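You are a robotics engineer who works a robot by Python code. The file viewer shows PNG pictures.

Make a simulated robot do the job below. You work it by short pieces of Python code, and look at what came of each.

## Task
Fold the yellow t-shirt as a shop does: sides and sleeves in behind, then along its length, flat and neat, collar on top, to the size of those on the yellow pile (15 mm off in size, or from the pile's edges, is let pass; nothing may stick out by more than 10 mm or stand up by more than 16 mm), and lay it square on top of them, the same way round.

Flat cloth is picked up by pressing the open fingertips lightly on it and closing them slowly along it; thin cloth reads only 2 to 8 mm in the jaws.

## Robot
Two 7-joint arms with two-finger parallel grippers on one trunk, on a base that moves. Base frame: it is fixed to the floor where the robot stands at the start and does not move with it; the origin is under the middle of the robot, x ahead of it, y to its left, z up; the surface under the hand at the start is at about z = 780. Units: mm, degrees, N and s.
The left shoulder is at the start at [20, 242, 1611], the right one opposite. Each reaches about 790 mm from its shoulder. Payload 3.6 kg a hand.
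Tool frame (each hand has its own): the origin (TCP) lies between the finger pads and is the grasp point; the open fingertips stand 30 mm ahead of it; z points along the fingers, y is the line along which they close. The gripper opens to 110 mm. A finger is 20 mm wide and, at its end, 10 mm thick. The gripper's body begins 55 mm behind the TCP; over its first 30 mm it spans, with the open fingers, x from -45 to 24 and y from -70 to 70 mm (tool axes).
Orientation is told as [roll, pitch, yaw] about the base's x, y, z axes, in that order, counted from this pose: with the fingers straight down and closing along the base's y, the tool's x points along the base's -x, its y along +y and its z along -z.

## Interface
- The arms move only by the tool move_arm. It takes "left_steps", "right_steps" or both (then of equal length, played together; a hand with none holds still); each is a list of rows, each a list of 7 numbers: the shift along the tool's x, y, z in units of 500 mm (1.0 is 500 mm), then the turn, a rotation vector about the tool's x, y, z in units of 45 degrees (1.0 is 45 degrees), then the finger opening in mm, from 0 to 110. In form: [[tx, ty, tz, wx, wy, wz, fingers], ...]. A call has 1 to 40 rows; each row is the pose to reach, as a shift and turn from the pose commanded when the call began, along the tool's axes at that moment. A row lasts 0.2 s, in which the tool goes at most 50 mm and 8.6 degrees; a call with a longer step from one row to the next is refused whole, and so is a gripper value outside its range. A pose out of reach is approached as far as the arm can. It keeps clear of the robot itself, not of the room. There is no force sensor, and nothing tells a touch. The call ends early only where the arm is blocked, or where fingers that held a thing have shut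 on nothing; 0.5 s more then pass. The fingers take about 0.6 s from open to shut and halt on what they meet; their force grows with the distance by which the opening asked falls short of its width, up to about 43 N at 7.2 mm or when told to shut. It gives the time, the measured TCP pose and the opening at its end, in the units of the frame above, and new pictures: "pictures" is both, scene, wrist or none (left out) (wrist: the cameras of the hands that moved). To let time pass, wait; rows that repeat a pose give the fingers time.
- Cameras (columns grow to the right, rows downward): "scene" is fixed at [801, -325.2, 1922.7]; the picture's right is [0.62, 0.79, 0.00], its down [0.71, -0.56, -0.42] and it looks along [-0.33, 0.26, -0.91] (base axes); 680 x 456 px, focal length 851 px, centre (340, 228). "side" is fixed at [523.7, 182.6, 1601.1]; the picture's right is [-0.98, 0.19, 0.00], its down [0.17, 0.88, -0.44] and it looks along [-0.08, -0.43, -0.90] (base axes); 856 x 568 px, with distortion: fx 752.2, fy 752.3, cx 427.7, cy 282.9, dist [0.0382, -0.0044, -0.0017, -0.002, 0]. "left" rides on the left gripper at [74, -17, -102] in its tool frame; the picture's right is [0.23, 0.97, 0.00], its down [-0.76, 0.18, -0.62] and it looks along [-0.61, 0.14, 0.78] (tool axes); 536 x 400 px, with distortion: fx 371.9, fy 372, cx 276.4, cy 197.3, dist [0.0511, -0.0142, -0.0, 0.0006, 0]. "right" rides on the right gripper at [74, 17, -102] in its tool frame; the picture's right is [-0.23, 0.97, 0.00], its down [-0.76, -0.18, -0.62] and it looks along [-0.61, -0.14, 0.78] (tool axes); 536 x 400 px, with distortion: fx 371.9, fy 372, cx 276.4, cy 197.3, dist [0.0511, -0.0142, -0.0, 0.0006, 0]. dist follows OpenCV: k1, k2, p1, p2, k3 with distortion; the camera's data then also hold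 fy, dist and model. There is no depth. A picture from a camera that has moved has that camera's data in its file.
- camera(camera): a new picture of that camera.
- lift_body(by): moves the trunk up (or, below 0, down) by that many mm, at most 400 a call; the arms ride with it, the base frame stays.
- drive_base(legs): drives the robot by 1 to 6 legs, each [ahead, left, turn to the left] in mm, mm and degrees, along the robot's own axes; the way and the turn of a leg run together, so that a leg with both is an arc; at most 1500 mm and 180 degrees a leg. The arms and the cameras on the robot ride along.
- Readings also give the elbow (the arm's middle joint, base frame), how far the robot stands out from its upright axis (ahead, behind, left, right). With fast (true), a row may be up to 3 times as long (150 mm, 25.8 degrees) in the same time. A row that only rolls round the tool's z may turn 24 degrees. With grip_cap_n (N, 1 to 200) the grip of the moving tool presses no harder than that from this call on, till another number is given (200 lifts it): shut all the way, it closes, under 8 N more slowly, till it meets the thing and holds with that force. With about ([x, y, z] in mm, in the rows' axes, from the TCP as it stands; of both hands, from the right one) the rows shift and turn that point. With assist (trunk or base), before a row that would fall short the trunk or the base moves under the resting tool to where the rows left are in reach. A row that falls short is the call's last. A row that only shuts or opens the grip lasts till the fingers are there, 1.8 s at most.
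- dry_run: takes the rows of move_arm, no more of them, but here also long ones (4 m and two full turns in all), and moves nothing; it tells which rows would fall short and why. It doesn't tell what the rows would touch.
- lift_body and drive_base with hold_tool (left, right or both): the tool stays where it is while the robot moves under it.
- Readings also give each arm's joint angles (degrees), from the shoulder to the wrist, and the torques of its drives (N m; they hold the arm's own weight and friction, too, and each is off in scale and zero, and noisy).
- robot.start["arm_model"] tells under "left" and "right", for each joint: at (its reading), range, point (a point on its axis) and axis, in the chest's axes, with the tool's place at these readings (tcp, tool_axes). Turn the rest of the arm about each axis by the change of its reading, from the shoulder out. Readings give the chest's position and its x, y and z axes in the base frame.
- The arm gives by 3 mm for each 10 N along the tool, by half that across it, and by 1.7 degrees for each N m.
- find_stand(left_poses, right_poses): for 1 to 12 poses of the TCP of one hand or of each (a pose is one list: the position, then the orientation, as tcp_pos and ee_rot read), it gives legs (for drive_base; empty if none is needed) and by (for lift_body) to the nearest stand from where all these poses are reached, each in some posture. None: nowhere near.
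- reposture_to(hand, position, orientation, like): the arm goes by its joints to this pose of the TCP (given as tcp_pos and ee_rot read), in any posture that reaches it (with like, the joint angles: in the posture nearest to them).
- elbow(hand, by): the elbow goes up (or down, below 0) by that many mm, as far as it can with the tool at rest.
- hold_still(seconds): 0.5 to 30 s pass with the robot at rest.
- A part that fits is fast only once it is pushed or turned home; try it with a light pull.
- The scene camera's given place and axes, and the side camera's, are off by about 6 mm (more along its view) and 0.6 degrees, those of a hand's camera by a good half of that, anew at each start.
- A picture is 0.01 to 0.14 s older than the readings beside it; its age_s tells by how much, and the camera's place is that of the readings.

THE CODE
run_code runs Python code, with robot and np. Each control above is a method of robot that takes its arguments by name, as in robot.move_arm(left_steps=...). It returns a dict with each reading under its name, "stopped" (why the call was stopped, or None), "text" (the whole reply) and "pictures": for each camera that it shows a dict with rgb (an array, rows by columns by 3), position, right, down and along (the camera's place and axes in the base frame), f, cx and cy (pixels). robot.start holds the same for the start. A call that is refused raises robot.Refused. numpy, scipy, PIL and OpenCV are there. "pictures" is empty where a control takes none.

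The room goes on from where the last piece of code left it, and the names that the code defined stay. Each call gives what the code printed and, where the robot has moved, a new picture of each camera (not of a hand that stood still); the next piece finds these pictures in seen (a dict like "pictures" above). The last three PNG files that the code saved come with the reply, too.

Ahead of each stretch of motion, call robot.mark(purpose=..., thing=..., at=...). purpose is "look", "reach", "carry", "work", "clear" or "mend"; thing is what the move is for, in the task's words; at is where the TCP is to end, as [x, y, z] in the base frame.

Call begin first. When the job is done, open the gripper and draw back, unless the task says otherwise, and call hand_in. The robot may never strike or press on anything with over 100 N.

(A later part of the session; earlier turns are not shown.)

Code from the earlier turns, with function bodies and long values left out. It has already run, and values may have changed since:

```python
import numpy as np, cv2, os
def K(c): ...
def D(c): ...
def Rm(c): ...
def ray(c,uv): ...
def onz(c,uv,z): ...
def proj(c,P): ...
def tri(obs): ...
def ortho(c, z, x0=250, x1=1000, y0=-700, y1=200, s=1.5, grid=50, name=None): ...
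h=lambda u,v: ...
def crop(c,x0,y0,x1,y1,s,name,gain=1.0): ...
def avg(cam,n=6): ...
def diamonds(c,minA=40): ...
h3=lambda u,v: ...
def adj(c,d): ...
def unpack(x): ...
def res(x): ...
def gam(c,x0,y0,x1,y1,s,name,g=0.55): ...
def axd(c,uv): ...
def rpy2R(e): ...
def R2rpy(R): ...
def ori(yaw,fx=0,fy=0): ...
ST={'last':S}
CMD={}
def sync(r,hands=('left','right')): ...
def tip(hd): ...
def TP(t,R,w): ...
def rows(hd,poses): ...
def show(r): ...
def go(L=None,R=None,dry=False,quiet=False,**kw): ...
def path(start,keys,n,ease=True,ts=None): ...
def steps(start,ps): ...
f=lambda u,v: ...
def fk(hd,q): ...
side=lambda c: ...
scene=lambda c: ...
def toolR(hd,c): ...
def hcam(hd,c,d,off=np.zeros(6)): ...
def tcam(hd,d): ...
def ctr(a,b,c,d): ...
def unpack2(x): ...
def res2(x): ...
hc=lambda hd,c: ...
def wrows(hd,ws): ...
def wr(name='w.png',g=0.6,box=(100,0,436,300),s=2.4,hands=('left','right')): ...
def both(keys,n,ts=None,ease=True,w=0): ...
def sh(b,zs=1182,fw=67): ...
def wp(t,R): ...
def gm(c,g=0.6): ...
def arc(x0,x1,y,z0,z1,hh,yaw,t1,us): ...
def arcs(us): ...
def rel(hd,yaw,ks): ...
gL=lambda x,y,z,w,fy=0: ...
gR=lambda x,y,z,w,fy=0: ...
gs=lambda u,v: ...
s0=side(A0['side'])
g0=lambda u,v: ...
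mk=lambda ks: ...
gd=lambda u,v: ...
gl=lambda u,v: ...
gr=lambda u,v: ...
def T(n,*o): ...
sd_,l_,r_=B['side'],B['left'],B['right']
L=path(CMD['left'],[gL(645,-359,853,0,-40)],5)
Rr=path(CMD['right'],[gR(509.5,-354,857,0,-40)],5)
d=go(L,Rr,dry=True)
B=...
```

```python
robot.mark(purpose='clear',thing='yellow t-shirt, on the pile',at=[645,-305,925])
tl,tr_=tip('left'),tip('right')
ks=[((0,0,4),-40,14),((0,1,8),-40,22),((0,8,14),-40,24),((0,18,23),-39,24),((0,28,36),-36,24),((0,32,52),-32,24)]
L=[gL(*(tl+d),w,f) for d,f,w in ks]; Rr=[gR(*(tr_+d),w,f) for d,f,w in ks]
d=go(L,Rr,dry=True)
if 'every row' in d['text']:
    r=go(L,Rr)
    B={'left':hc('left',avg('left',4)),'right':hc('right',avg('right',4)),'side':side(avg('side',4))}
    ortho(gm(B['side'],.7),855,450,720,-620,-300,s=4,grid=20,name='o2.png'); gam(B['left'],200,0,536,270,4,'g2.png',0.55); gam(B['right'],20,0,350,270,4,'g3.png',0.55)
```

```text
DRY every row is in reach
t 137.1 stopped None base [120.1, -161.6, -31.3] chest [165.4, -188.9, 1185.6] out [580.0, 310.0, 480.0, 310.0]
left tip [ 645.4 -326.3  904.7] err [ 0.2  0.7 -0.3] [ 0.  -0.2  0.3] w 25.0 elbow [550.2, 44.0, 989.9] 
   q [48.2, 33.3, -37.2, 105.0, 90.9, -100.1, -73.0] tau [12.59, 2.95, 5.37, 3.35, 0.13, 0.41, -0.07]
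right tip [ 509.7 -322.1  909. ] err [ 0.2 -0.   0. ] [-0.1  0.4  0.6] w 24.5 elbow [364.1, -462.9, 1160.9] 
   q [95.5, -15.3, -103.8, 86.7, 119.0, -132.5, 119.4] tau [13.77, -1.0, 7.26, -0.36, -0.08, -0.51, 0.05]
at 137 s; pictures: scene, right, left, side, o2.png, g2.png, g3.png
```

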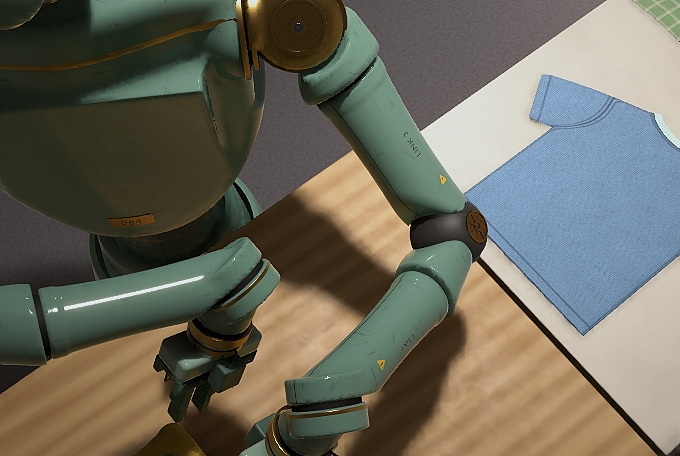

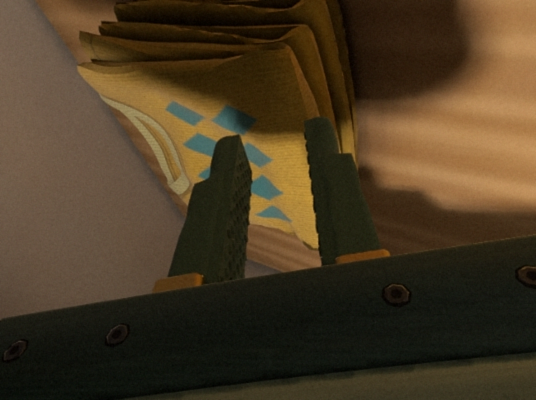

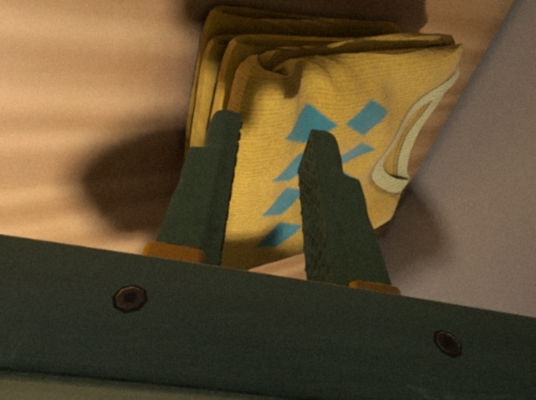

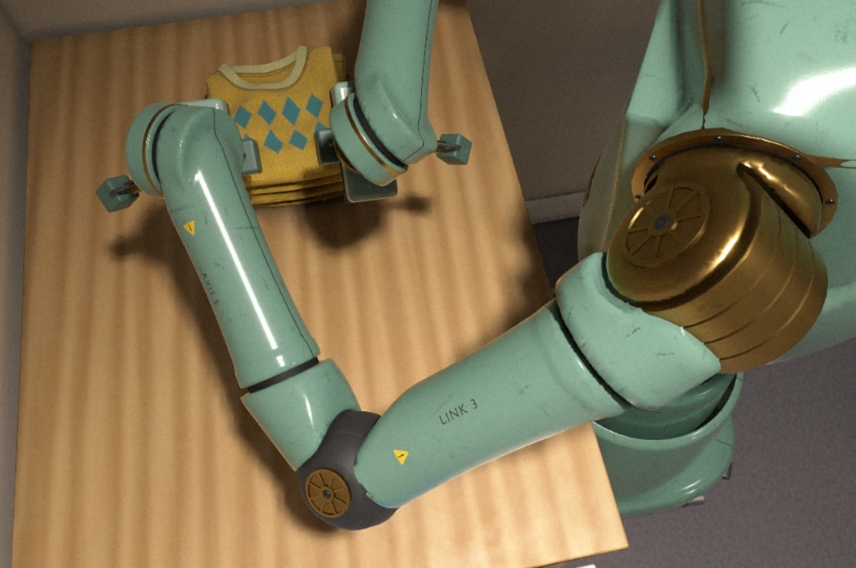

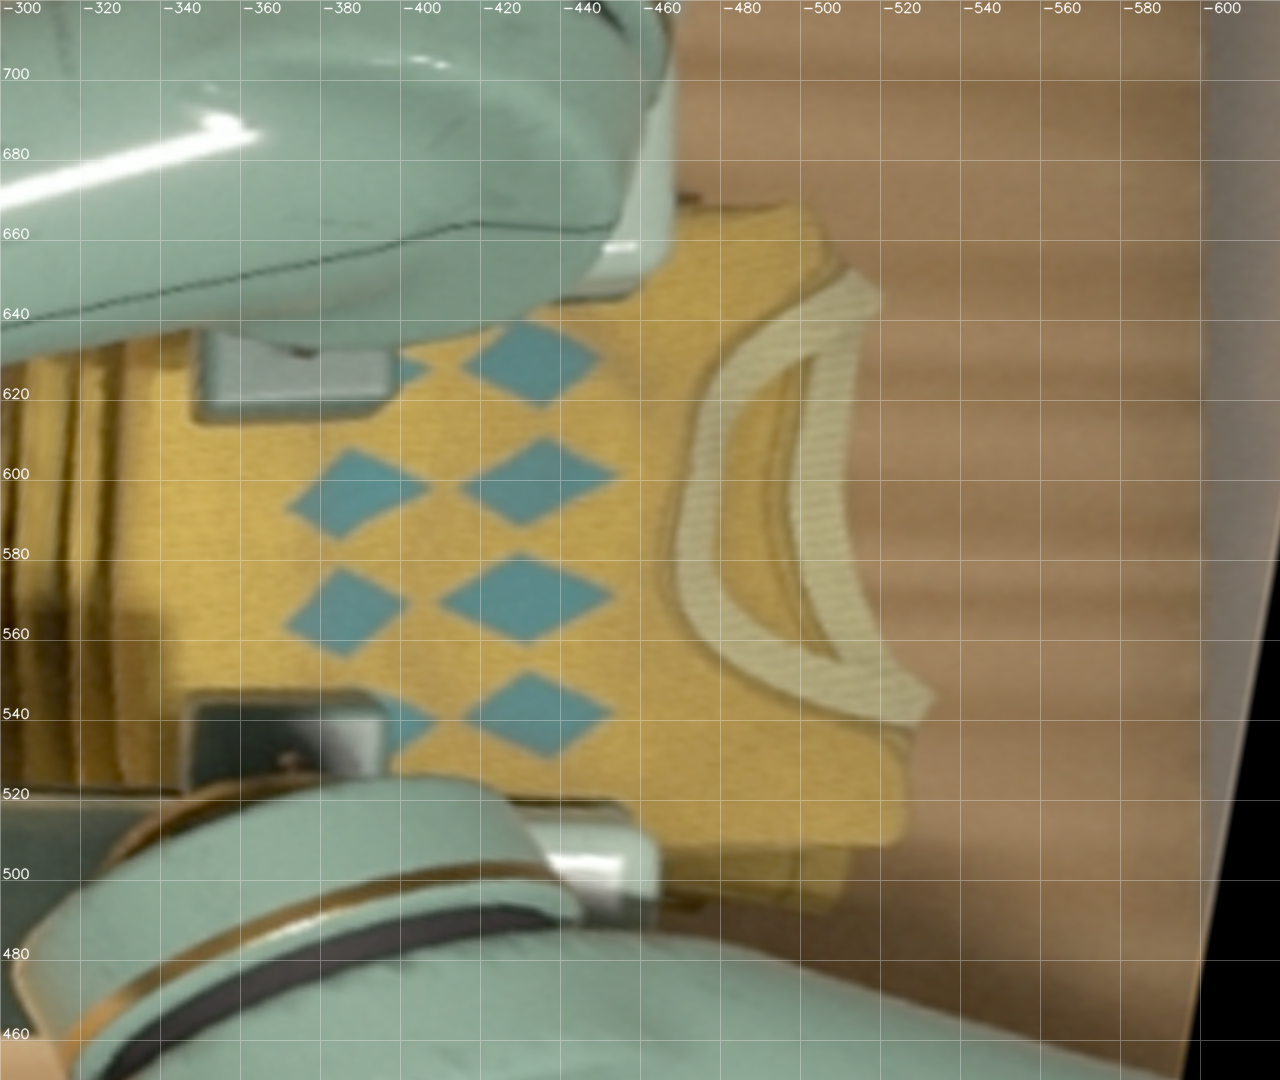

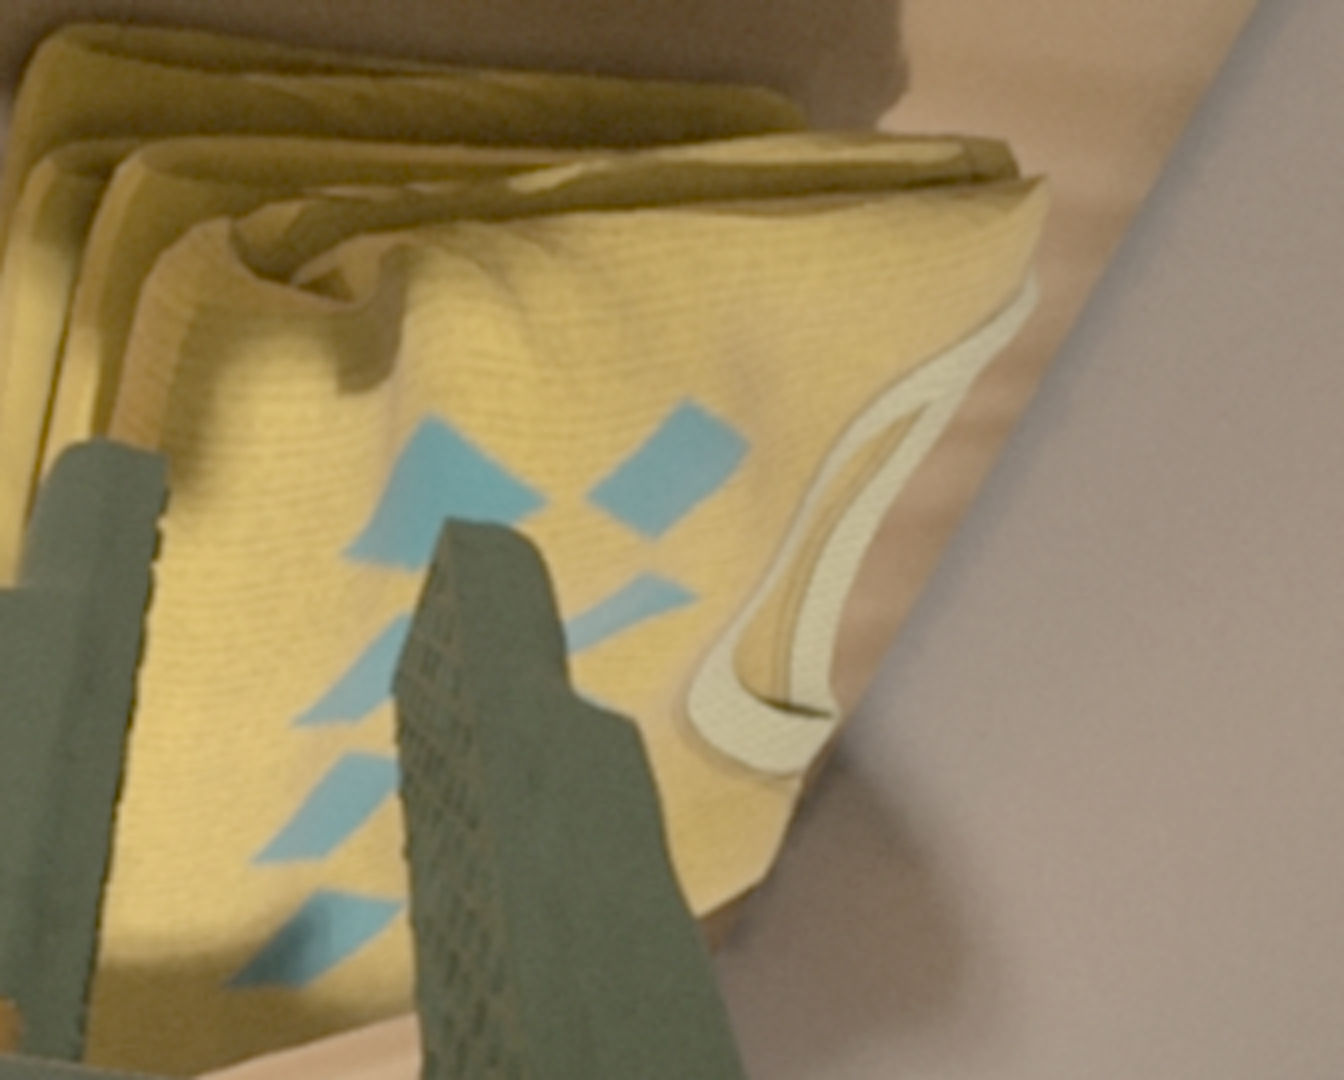

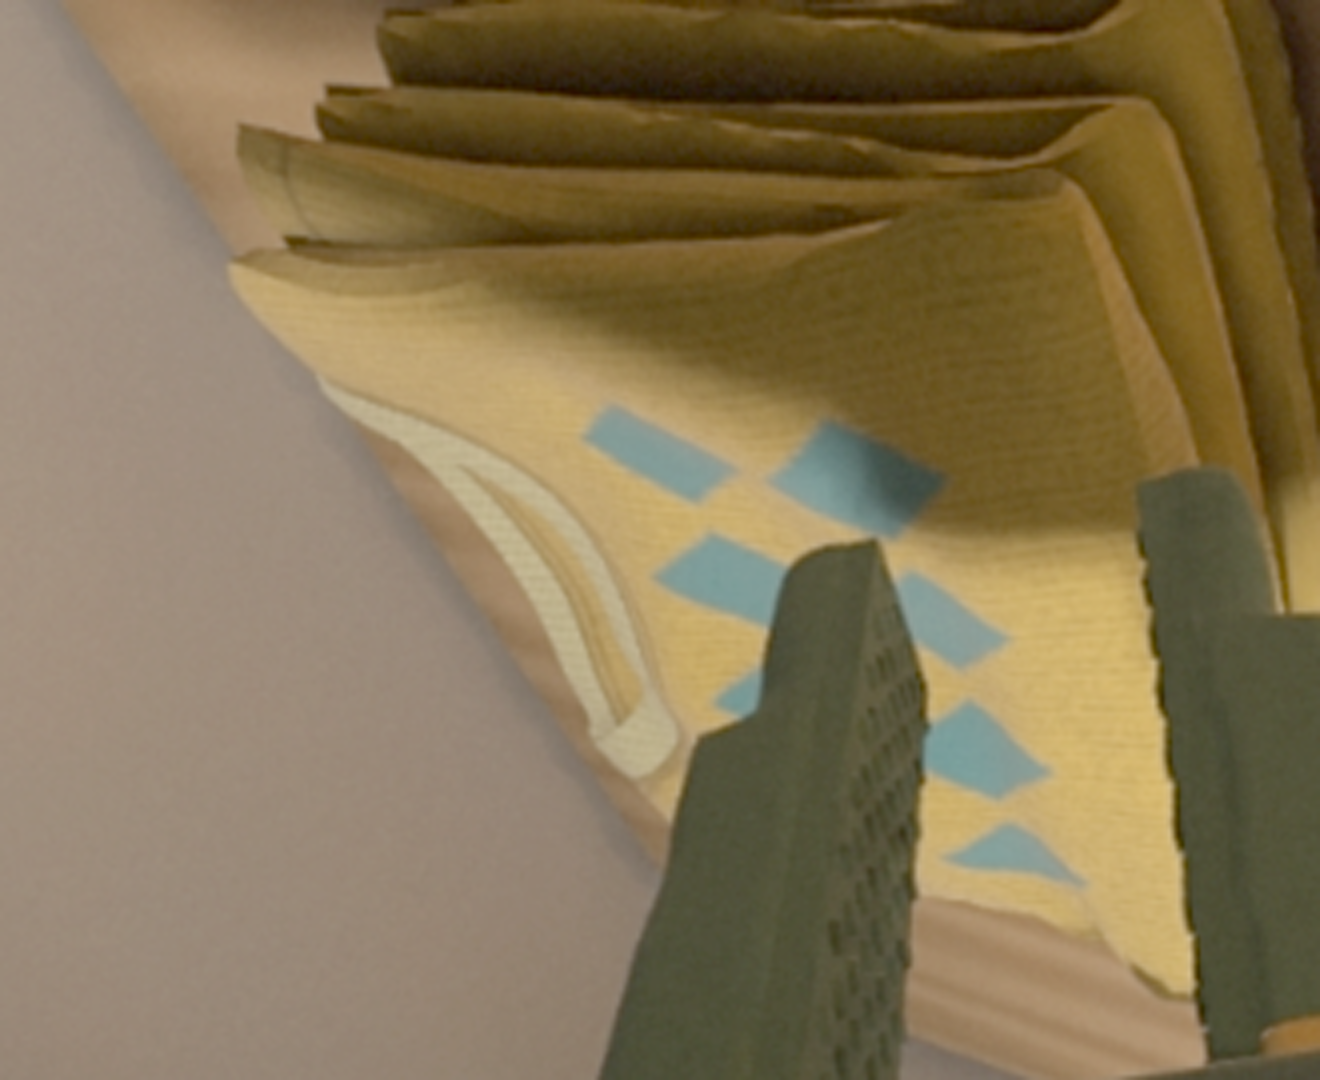

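```python
gam(B['side'],190,25,370,215,6,'g1.png',0.7)
gl=lambda u,v:(200+u/4-.375,v/4-.375); gr=lambda u,v:(20+u/4-.375,v/4-.375)
def so(x,y,z=855): return tuple(proj(B['side'],[x,y,z])[0])
po=lambda u,v:so(720-v/4,-300-u/4)
sd_,l_,r_=B['side'],B['left'],B['right']
T('near shoulder',(sd_,po(903,840)),(r_,gr(230,266)))
T('near hem',(sd_,po(833,910)),(r_,gr(240,125)))
T('far shoulder',(sd_,po(805,206)),(l_,gl(1046,178)))
T('near collar',(sd_,po(936,697)),(l_,gl(838,716)))
T('far collar',(sd_,po(884,297)),(r_,gr(592,737)))
T('d13 top',(sd_,po(604,358)),(l_,gl(751,445)))
T('d13 bot',(sd_,po(458,366)),(l_,gl(585,495)))
T('d13 in',(sd_,po(541,408)),(l_,gl(654,541)))
T('d12 top',(sd_,po(620,474)),(l_,gl(698,597)),(r_,gr(713,706)))
T('d11 top',(sd_,po(615,594)),(r_,gr(653,577)))
T('d10 top',(sd_,po(615,712)),(r_,gr(582,436)))
T('d10 bot',(sd_,po(459,718)),(r_,gr(739,470)))
T('d00 top',(sd_,po(441,719)),(r_,gr(766,480)),(l_,gl(405,905)))
T('d01 bot',(sd_,po(282,625)),(r_,gr(1012,637)),(l_,gl(250,861)))
T('d02 bot',(sd_,po(285,508)),(r_,gr(1053,771)),(l_,gl(292,723)))
T('d03 bot',(r_,gr(1087,884)),(l_,gl(342,553)))
T('d03 top',(sd_,po(434,368)),(r_,gr(943,860)),(l_,gl(549,498)))
T('d00 bot',(r_,gr(948,480)),(l_,gl(222,986)))
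T('pleat top',(r_,gr(1098,928)),(l_,gl(375,305)))
```

```text
near shoulder [ 509. -517.  866.] [1.0, 1.0]
near hem [ 491. -513.  851.] [1.1, 1.1]
far shoulder [ 669. -503.  853.] [0.6, 0.6]
near collar [ 546. -541.  849.] [0.6, 0.6]
far collar [ 646. -525.  852.] [1.5, 1.5]
d13 top [ 630. -445.  863.] [0.7, 0.7]
d13 bot [ 627. -405.  869.] [0.9, 0.9]
d13 in [ 617. -425.  868.] [0.7, 0.7]
d12 top [ 601. -448.  865.] [1.5, 0.8, 2.0]
d11 top [ 570. -449.  863.] [1.8, 1.8]
d10 top [ 541. -451.  860.] [1.7, 1.7]
d10 bot [ 539. -410.  864.] [2.1, 2.1]
d00 top [ 540. -405.  865.] [1.7, 1.5, 0.3]
d01 bot [ 563. -365.  866.] [1.8, 1.3, 0.5]
d02 bot [ 592. -364.  868.] [1.7, 1.4, 0.4]
d03 bot [ 621. -365.  869.] [0.8, 0.8]
d03 top [ 627. -399.  869.] [1.2, 1.3, 0.6]
d00 bot [ 533. -367.  866.] [0.6, 0.6]
pleat top [ 650. -372.  858.] [3.9, 3.9]
at 137 s; pictures: g1.png
```

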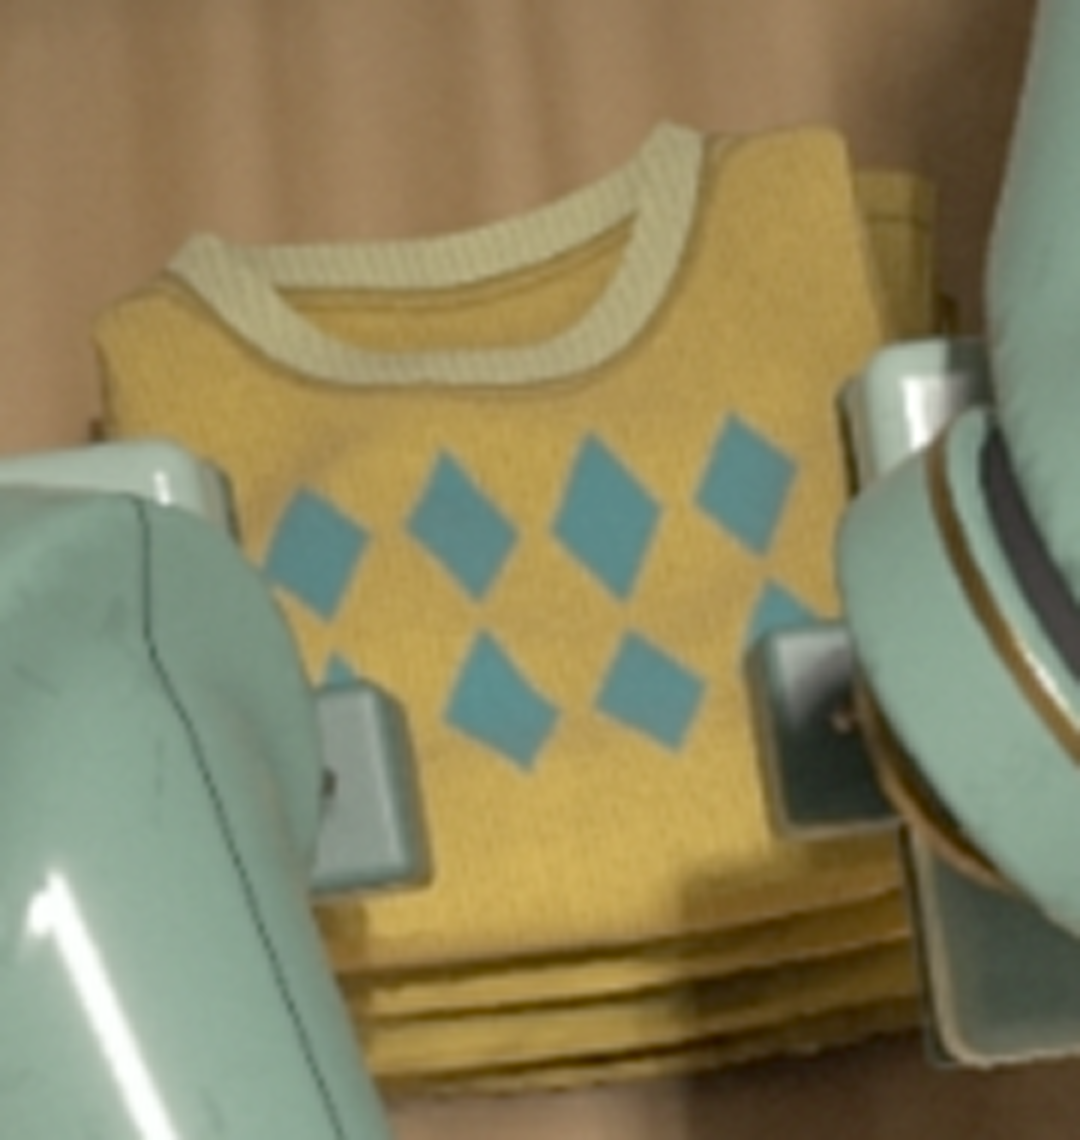

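```python
cs=side(avg('side',4))
ortho(gm(cs,.7),858,450,720,-620,-300,s=4,grid=20,name='o2.png')
wr(name='w.png')
from PIL import Image
Image.fromarray(np.clip(gm(cs,.7)['rgb'],0,255).astype(np.uint8)).save('s.png')
print(tip('left'),tip('right'))
```

```text
[ 645. -327.  905.] [ 509.5 -322.   909. ]
at 137 s; pictures: o2.png, w.png, s.png
```

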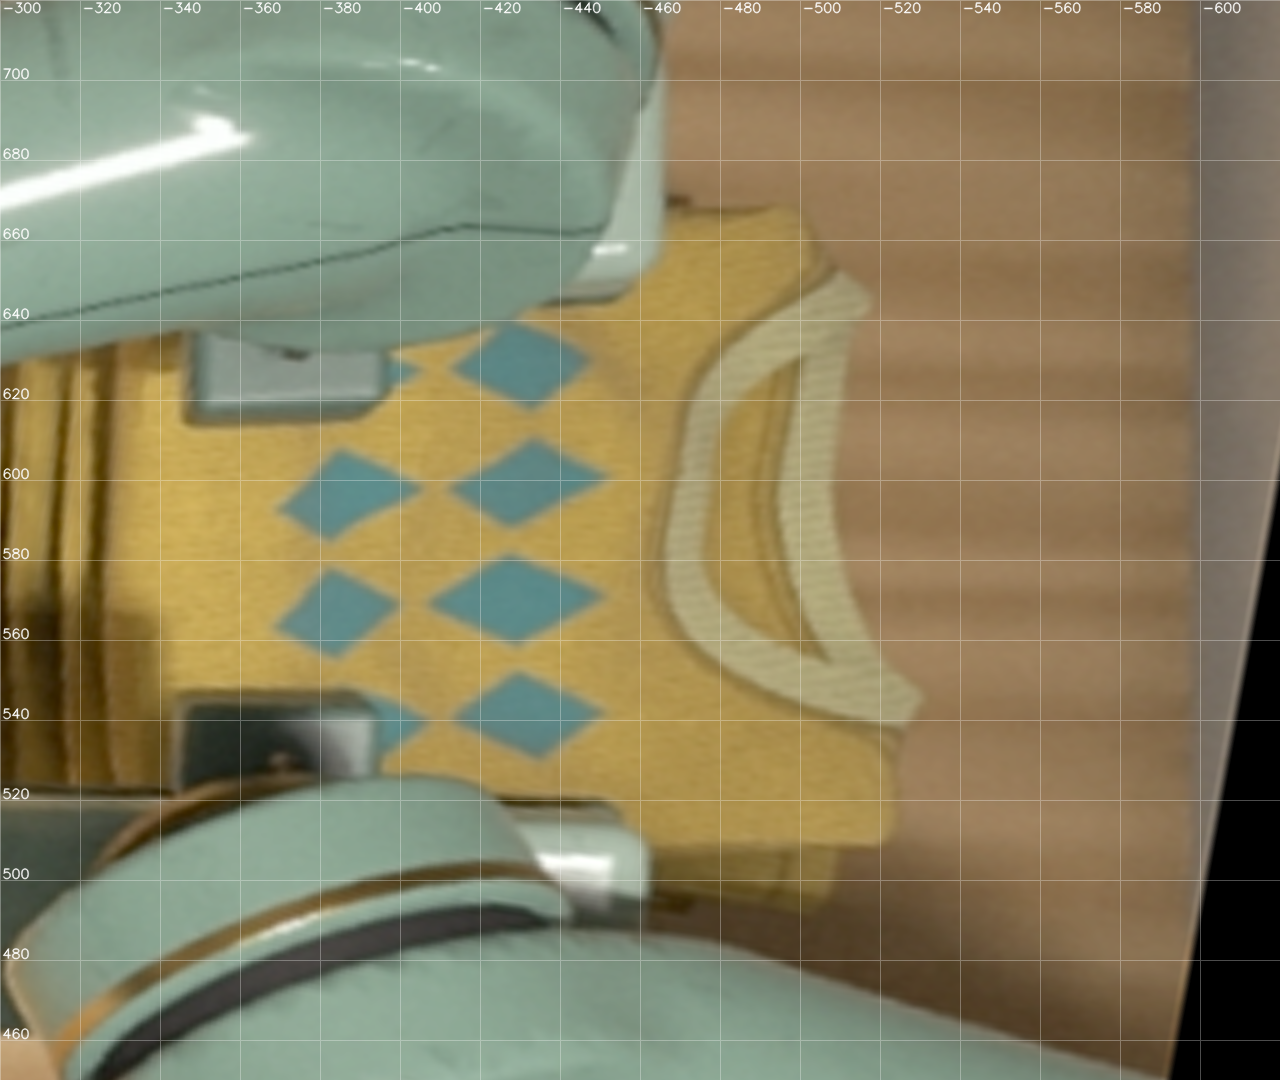

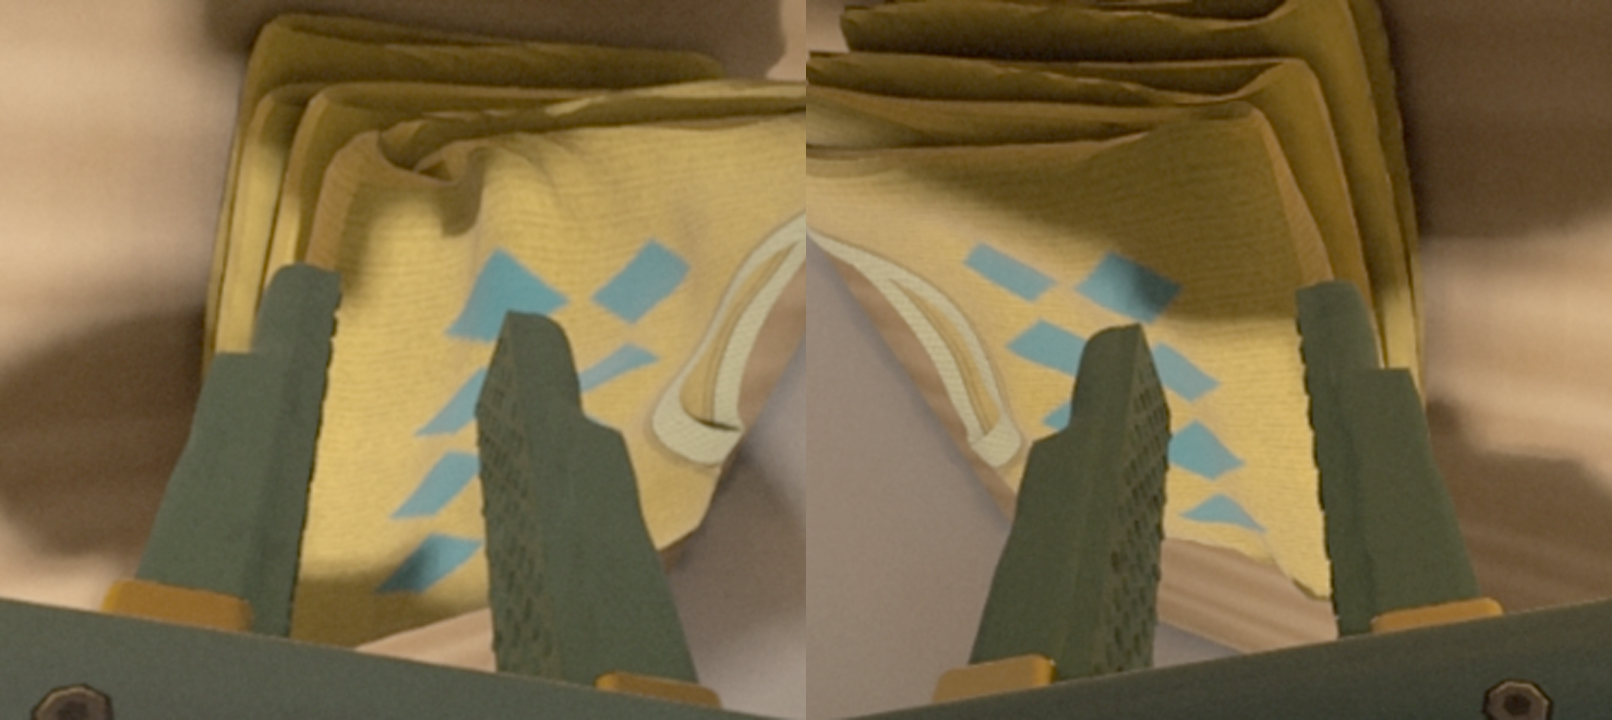

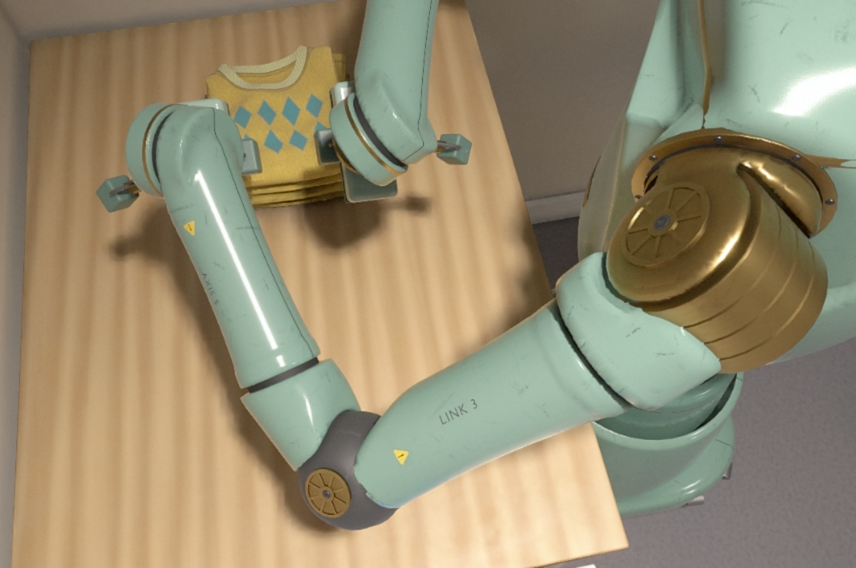

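```python
for fy in (0,-10,-20,-30):
    L=path(CMD['left'],[gL(645,-440,890,24,fy),gL(635,-490,848,24,fy)],12)
    R=path(CMD['right'],[gR(522,-450,894,24,fy),gR(510,-490,852,24,fy)],12)
    d=robot.dry_run(left_steps=rows('left',L),right_steps=rows('right',R))
    print(fy,d['text'][:600])
print(ST['last']['text'])
```

```text
0 left hand would fall short: row 12 (row 12: the arm is stretched; short by 7.0 mm and 0.0 degrees; the last pose is in reach with the trunk moved by -150.0 mm; with assist the robot looks for a place from which the rows are in reach)
-10 every row is in reach
-20 every row is in reach
-30 every row is in reach
clock: 137.1
left_tcp_pos: [645.2, -310.4, 930.1]
left_ee_rot: [32.0, 0.2, -179.7]
left_width: 25.0
left_joint angles: [48.2, 33.3, -37.2, 105.0, 90.9, -100.1, -73.0]
left_joint torques: [12.59, 2.95, 5.37, 3.35, 0.13, 0.41, -0.07]
left_elbow: [550.2, 44.0, 989.9]
right_tcp_pos: [505.7, -306.2, 934.2]
right_ee_rot: [-32.3, -7.2, 2.8]
right_width: 24.5
right_joint angles: [95.5, -15.3, -103.8, 86.7, 119.0, -132.5, 119.4]
right_joint torques: [13.77, -1.0, 7.26, -0.36, -0.08, -0.51, 0.05]
right_elbow: [364.1, -462.9, 1160.9]
left joints allow a turn about the tool's z of: [100.0, -240.0]
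right joints allow a turn about the tool's z of: [60.0, -310.0]
trunk travel left (down, up): [-299.0, 464.0]
robot x, y, heading: [120.1, -161.6, -31.3]
stands out: [580.0, 310.0, 480.0, 310.0]
chest position: [165.4, -188.9, 1185.6]
chest axes: [[0.8478, -0.509, -0.1488], [0.5147, 0.8573, -0.0002], [0.1277, -0.0764, 0.9889]]
at 137 s; pictures: scene, side
```

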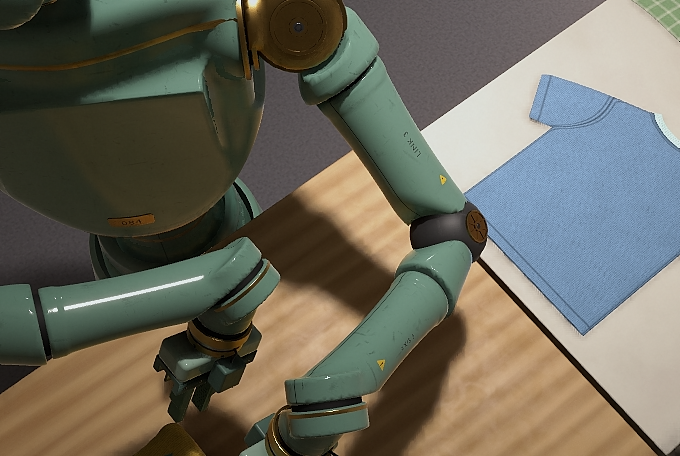

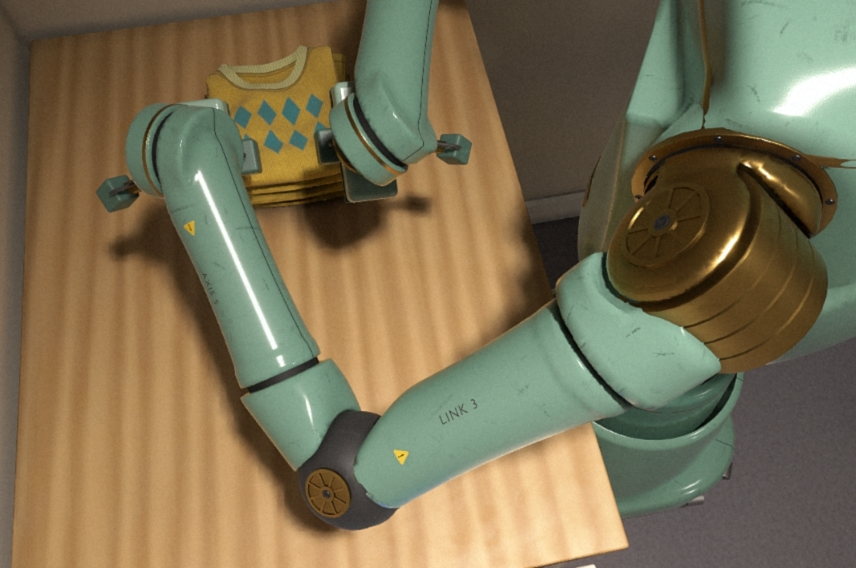

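```python
robot.mark(purpose='mend',thing='top half of the yellow t-shirt: square it over its lower half',at=[648,-467,905])
L=path(CMD['left'],[gL(647,-420,900,8,-18),gL(648,-472,876,0,-12)],10)
R=path(CMD['right'],[gR(518,-425,904,8,-18),gR(526,-482,882,0,-12)],10)
d=go(L,R,dry=True)
if 'every row' in d['text']:
    go(L,R)
    cs=side(avg('side',4))
    ortho(gm(cs,.7),858,450,720,-620,-300,s=4,grid=20,name='o2.png')
    wr(name='w.png',box=(60,0,476,300),s=2.0)
```

```text
DRY every row is in reach
t 140.2 stopped None base [120.1, -161.6, -31.3] chest [165.4, -189.1, 1185.6] out [680.0, 310.0, 310.0, 370.0]
left tip [ 648.9 -472.1  875.4] err [ 0.8 -0.1 -0.5] [ 0.1 -0.1  0.2] w 0.0 elbow [541.0, -158.9, 1059.9] 
   q [72.2, 0.1, -53.4, 54.5, 84.7, -107.7, -72.7] tau [16.32, -1.13, 4.3, 4.39, 0.06, 0.15, -0.11]
right tip [ 527.6 -481.4  882.8] err [1.7 0.7 0.8] [-0.2  0.3  0.3] w 0.0 elbow [272.2, -615.9, 1094.0] 
   q [80.9, 18.1, -83.5, 94.6, 98.3, -116.7, 82.0] tau [16.63, -1.25, 7.4, 2.16, -0.08, -0.35, 0.11]
at 140 s; pictures: scene, right, left, side, o2.png, w.png
```

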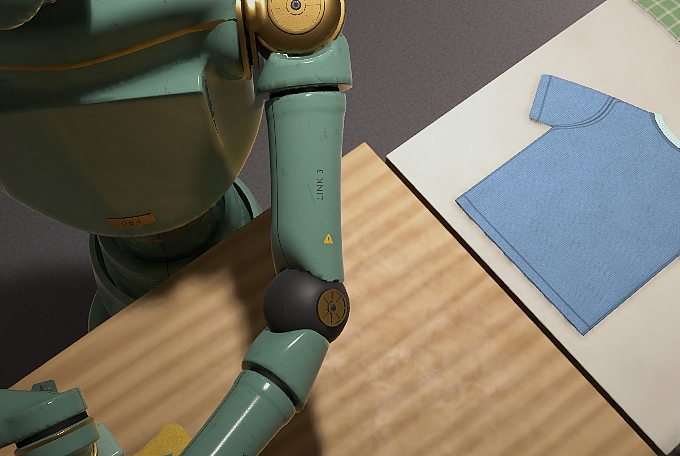

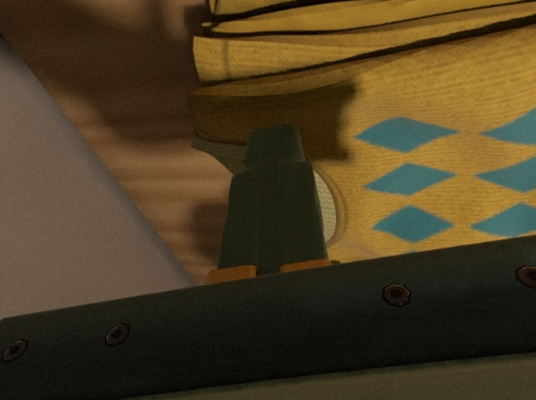

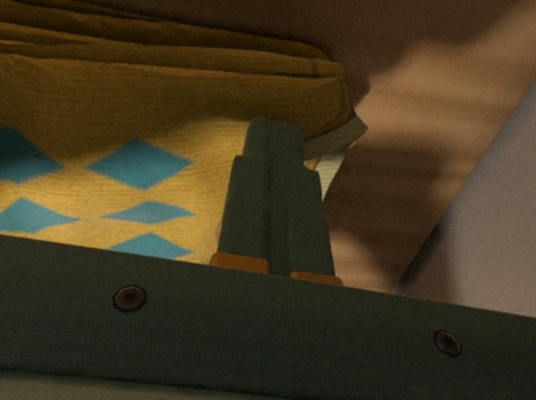

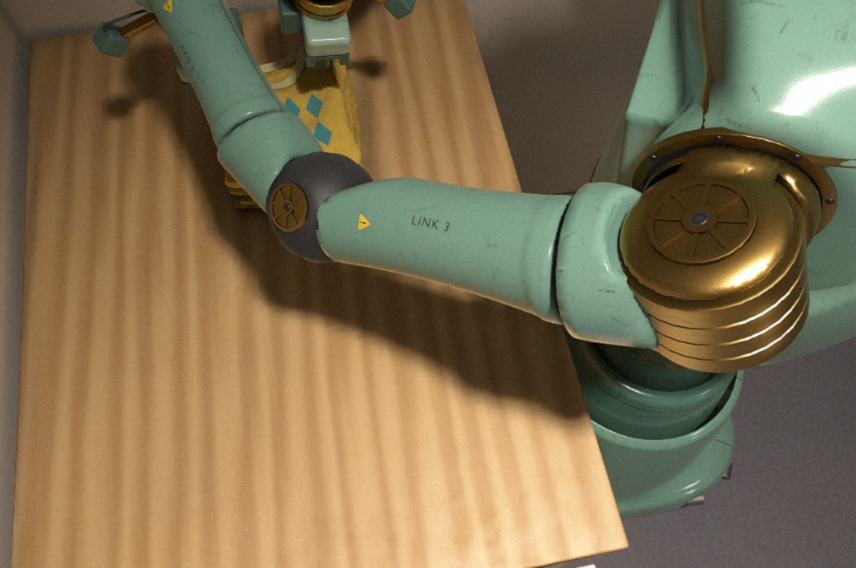

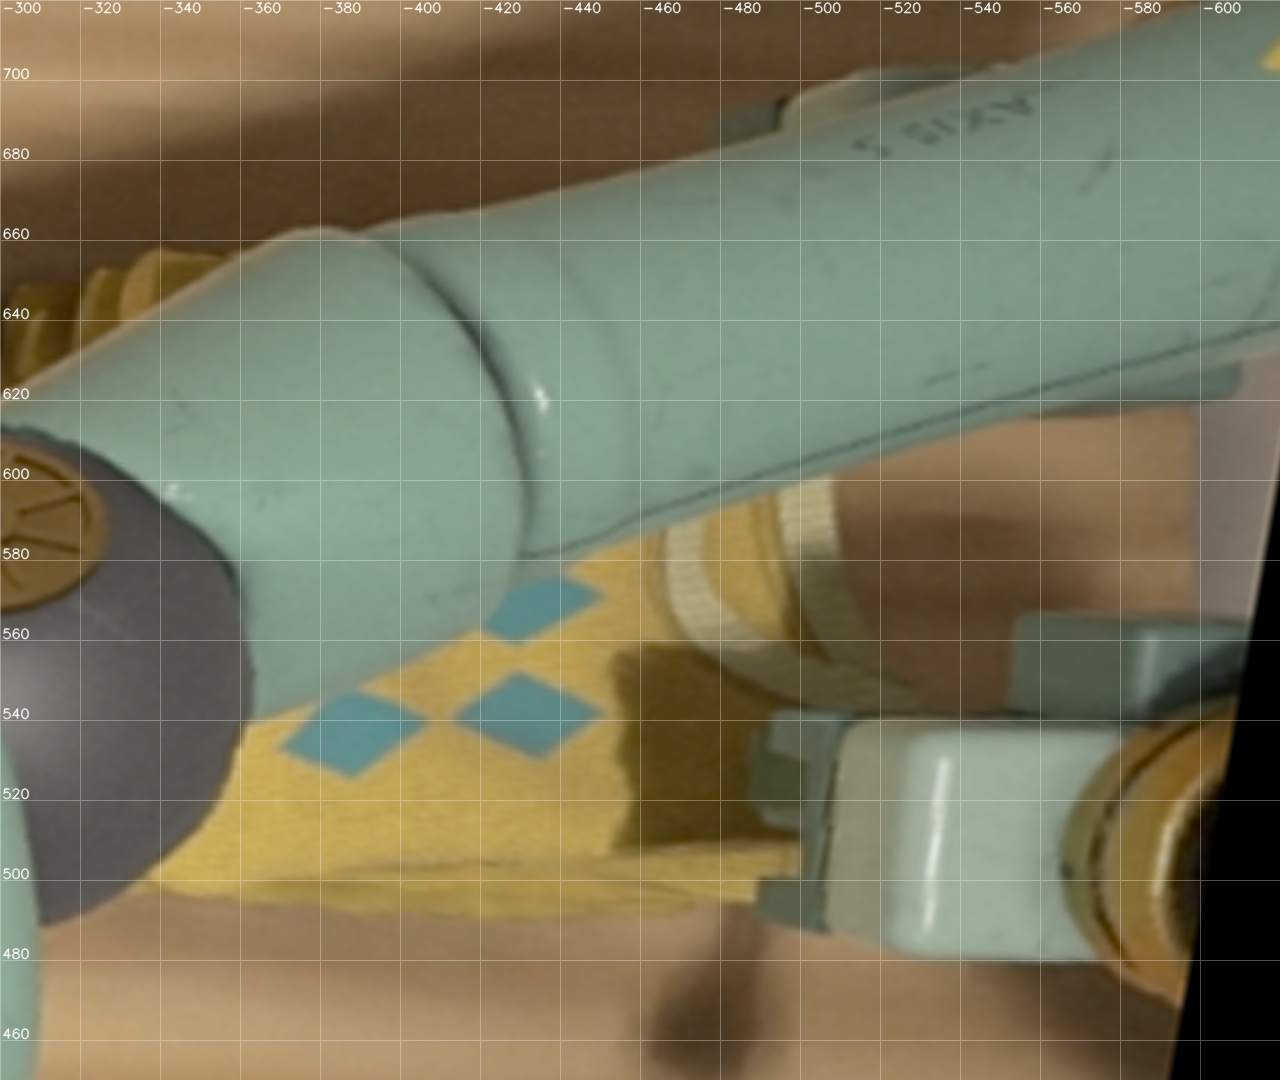

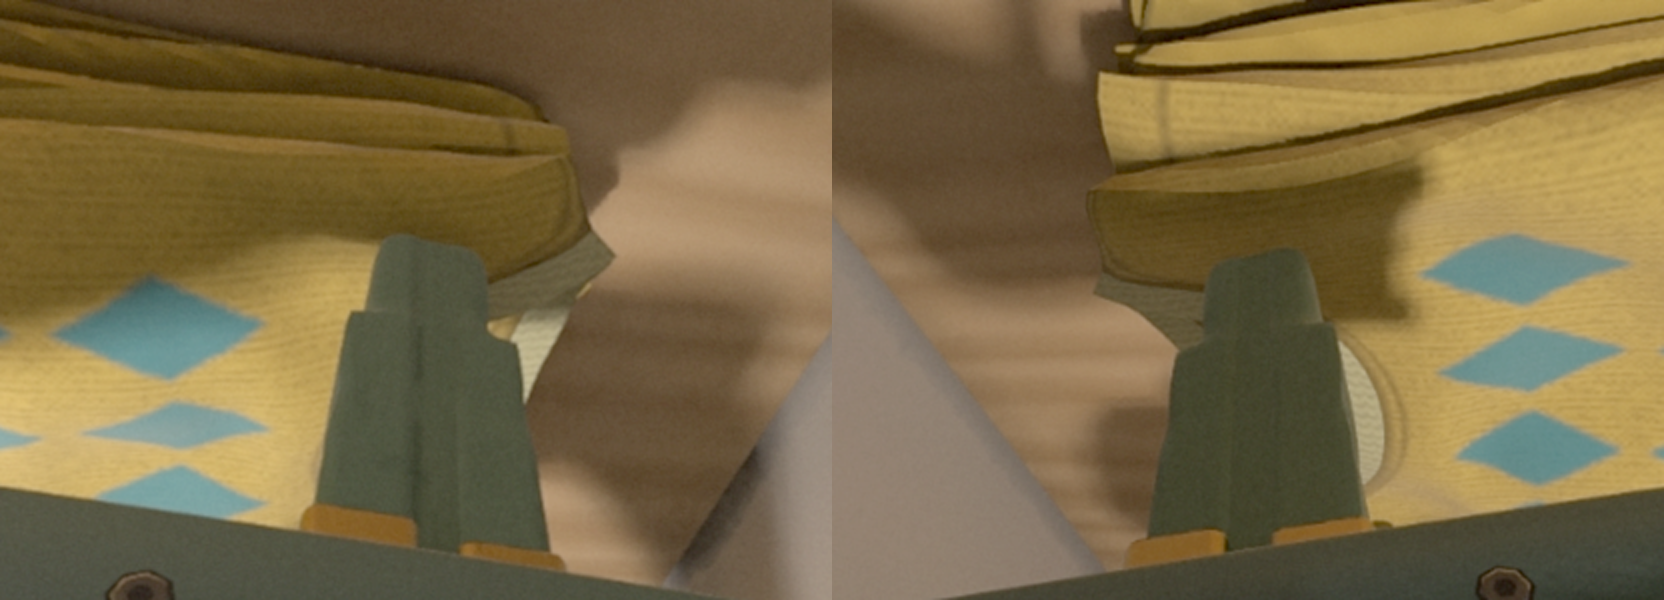

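```python
cl=hc('left',avg('left',6)); cr=hc('right',avg('right',6))
H1=dict(l=cl,r=cr,s=cs)
def mk(c,box,s,pts,name,g=.5):
    im=(c['rgb'][box[1]:box[3],box[0]:box[2]]/255.)**g*255
    im=cv2.resize(im.astype(np.uint8),None,fx=s,fy=s,interpolation=cv2.INTER_CUBIC)
    for n,P in pts.items():
        u=proj(c,np.array(P,float)).ravel()
        p=(int((u[0]+.5-box[0])*s),int((u[1]+.5-box[1])*s))
        cv2.circle(im,p,4,(255,0,0),1); cv2.putText(im,n,(p[0]+5,p[1]),0,.45,(255,255,255),1,cv2.LINE_AA)
    for x in range((box[0]//20+1)*20,box[2],20): cv2.putText(im,str(x),(int((x+.5-box[0])*s)-10,12),0,.4,(0,255,255),1,cv2.LINE_AA); cv2.line(im,(int((x+.5-box[0])*s),14),(int((x+.5-box[0])*s),20),(0,255,255))
    for y in range((box[1]//20+1)*20,box[3],20): cv2.putText(im,str(y),(8,int((y+.5-box[1])*s)+4),0,.4,(0,255,255),1,cv2.LINE_AA); cv2.line(im,(0,int((y+.5-box[1])*s)),(6,int((y+.5-box[1])*s)),(0,255,255))
    Image.fromarray(im).save(name)
mk(cl,(120,0,400,200),5,dict(pfs=(661,-522,828),fs=(669,-503,853),fh=(663,-511,843),ct=(646,-525,852),pct=(628,-533,832),d13=(630,-445,863)),'a.png')
mk(cr,(160,0,440,200),5,dict(pns=(494,-512,835),ns=(509,-517,866),nh=(491,-513,851),ct=(546,-541,849),pct=(535,-540,832),d10=(541,-451,860)),'b.png')
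print(cl['position'],cr['position'])
```

```text
[ 720.57034393 -432.75192925  995.52912264] [ 434.87617606 -438.39957628  995.08022303]
at 140 s; pictures: a.png, b.png
```

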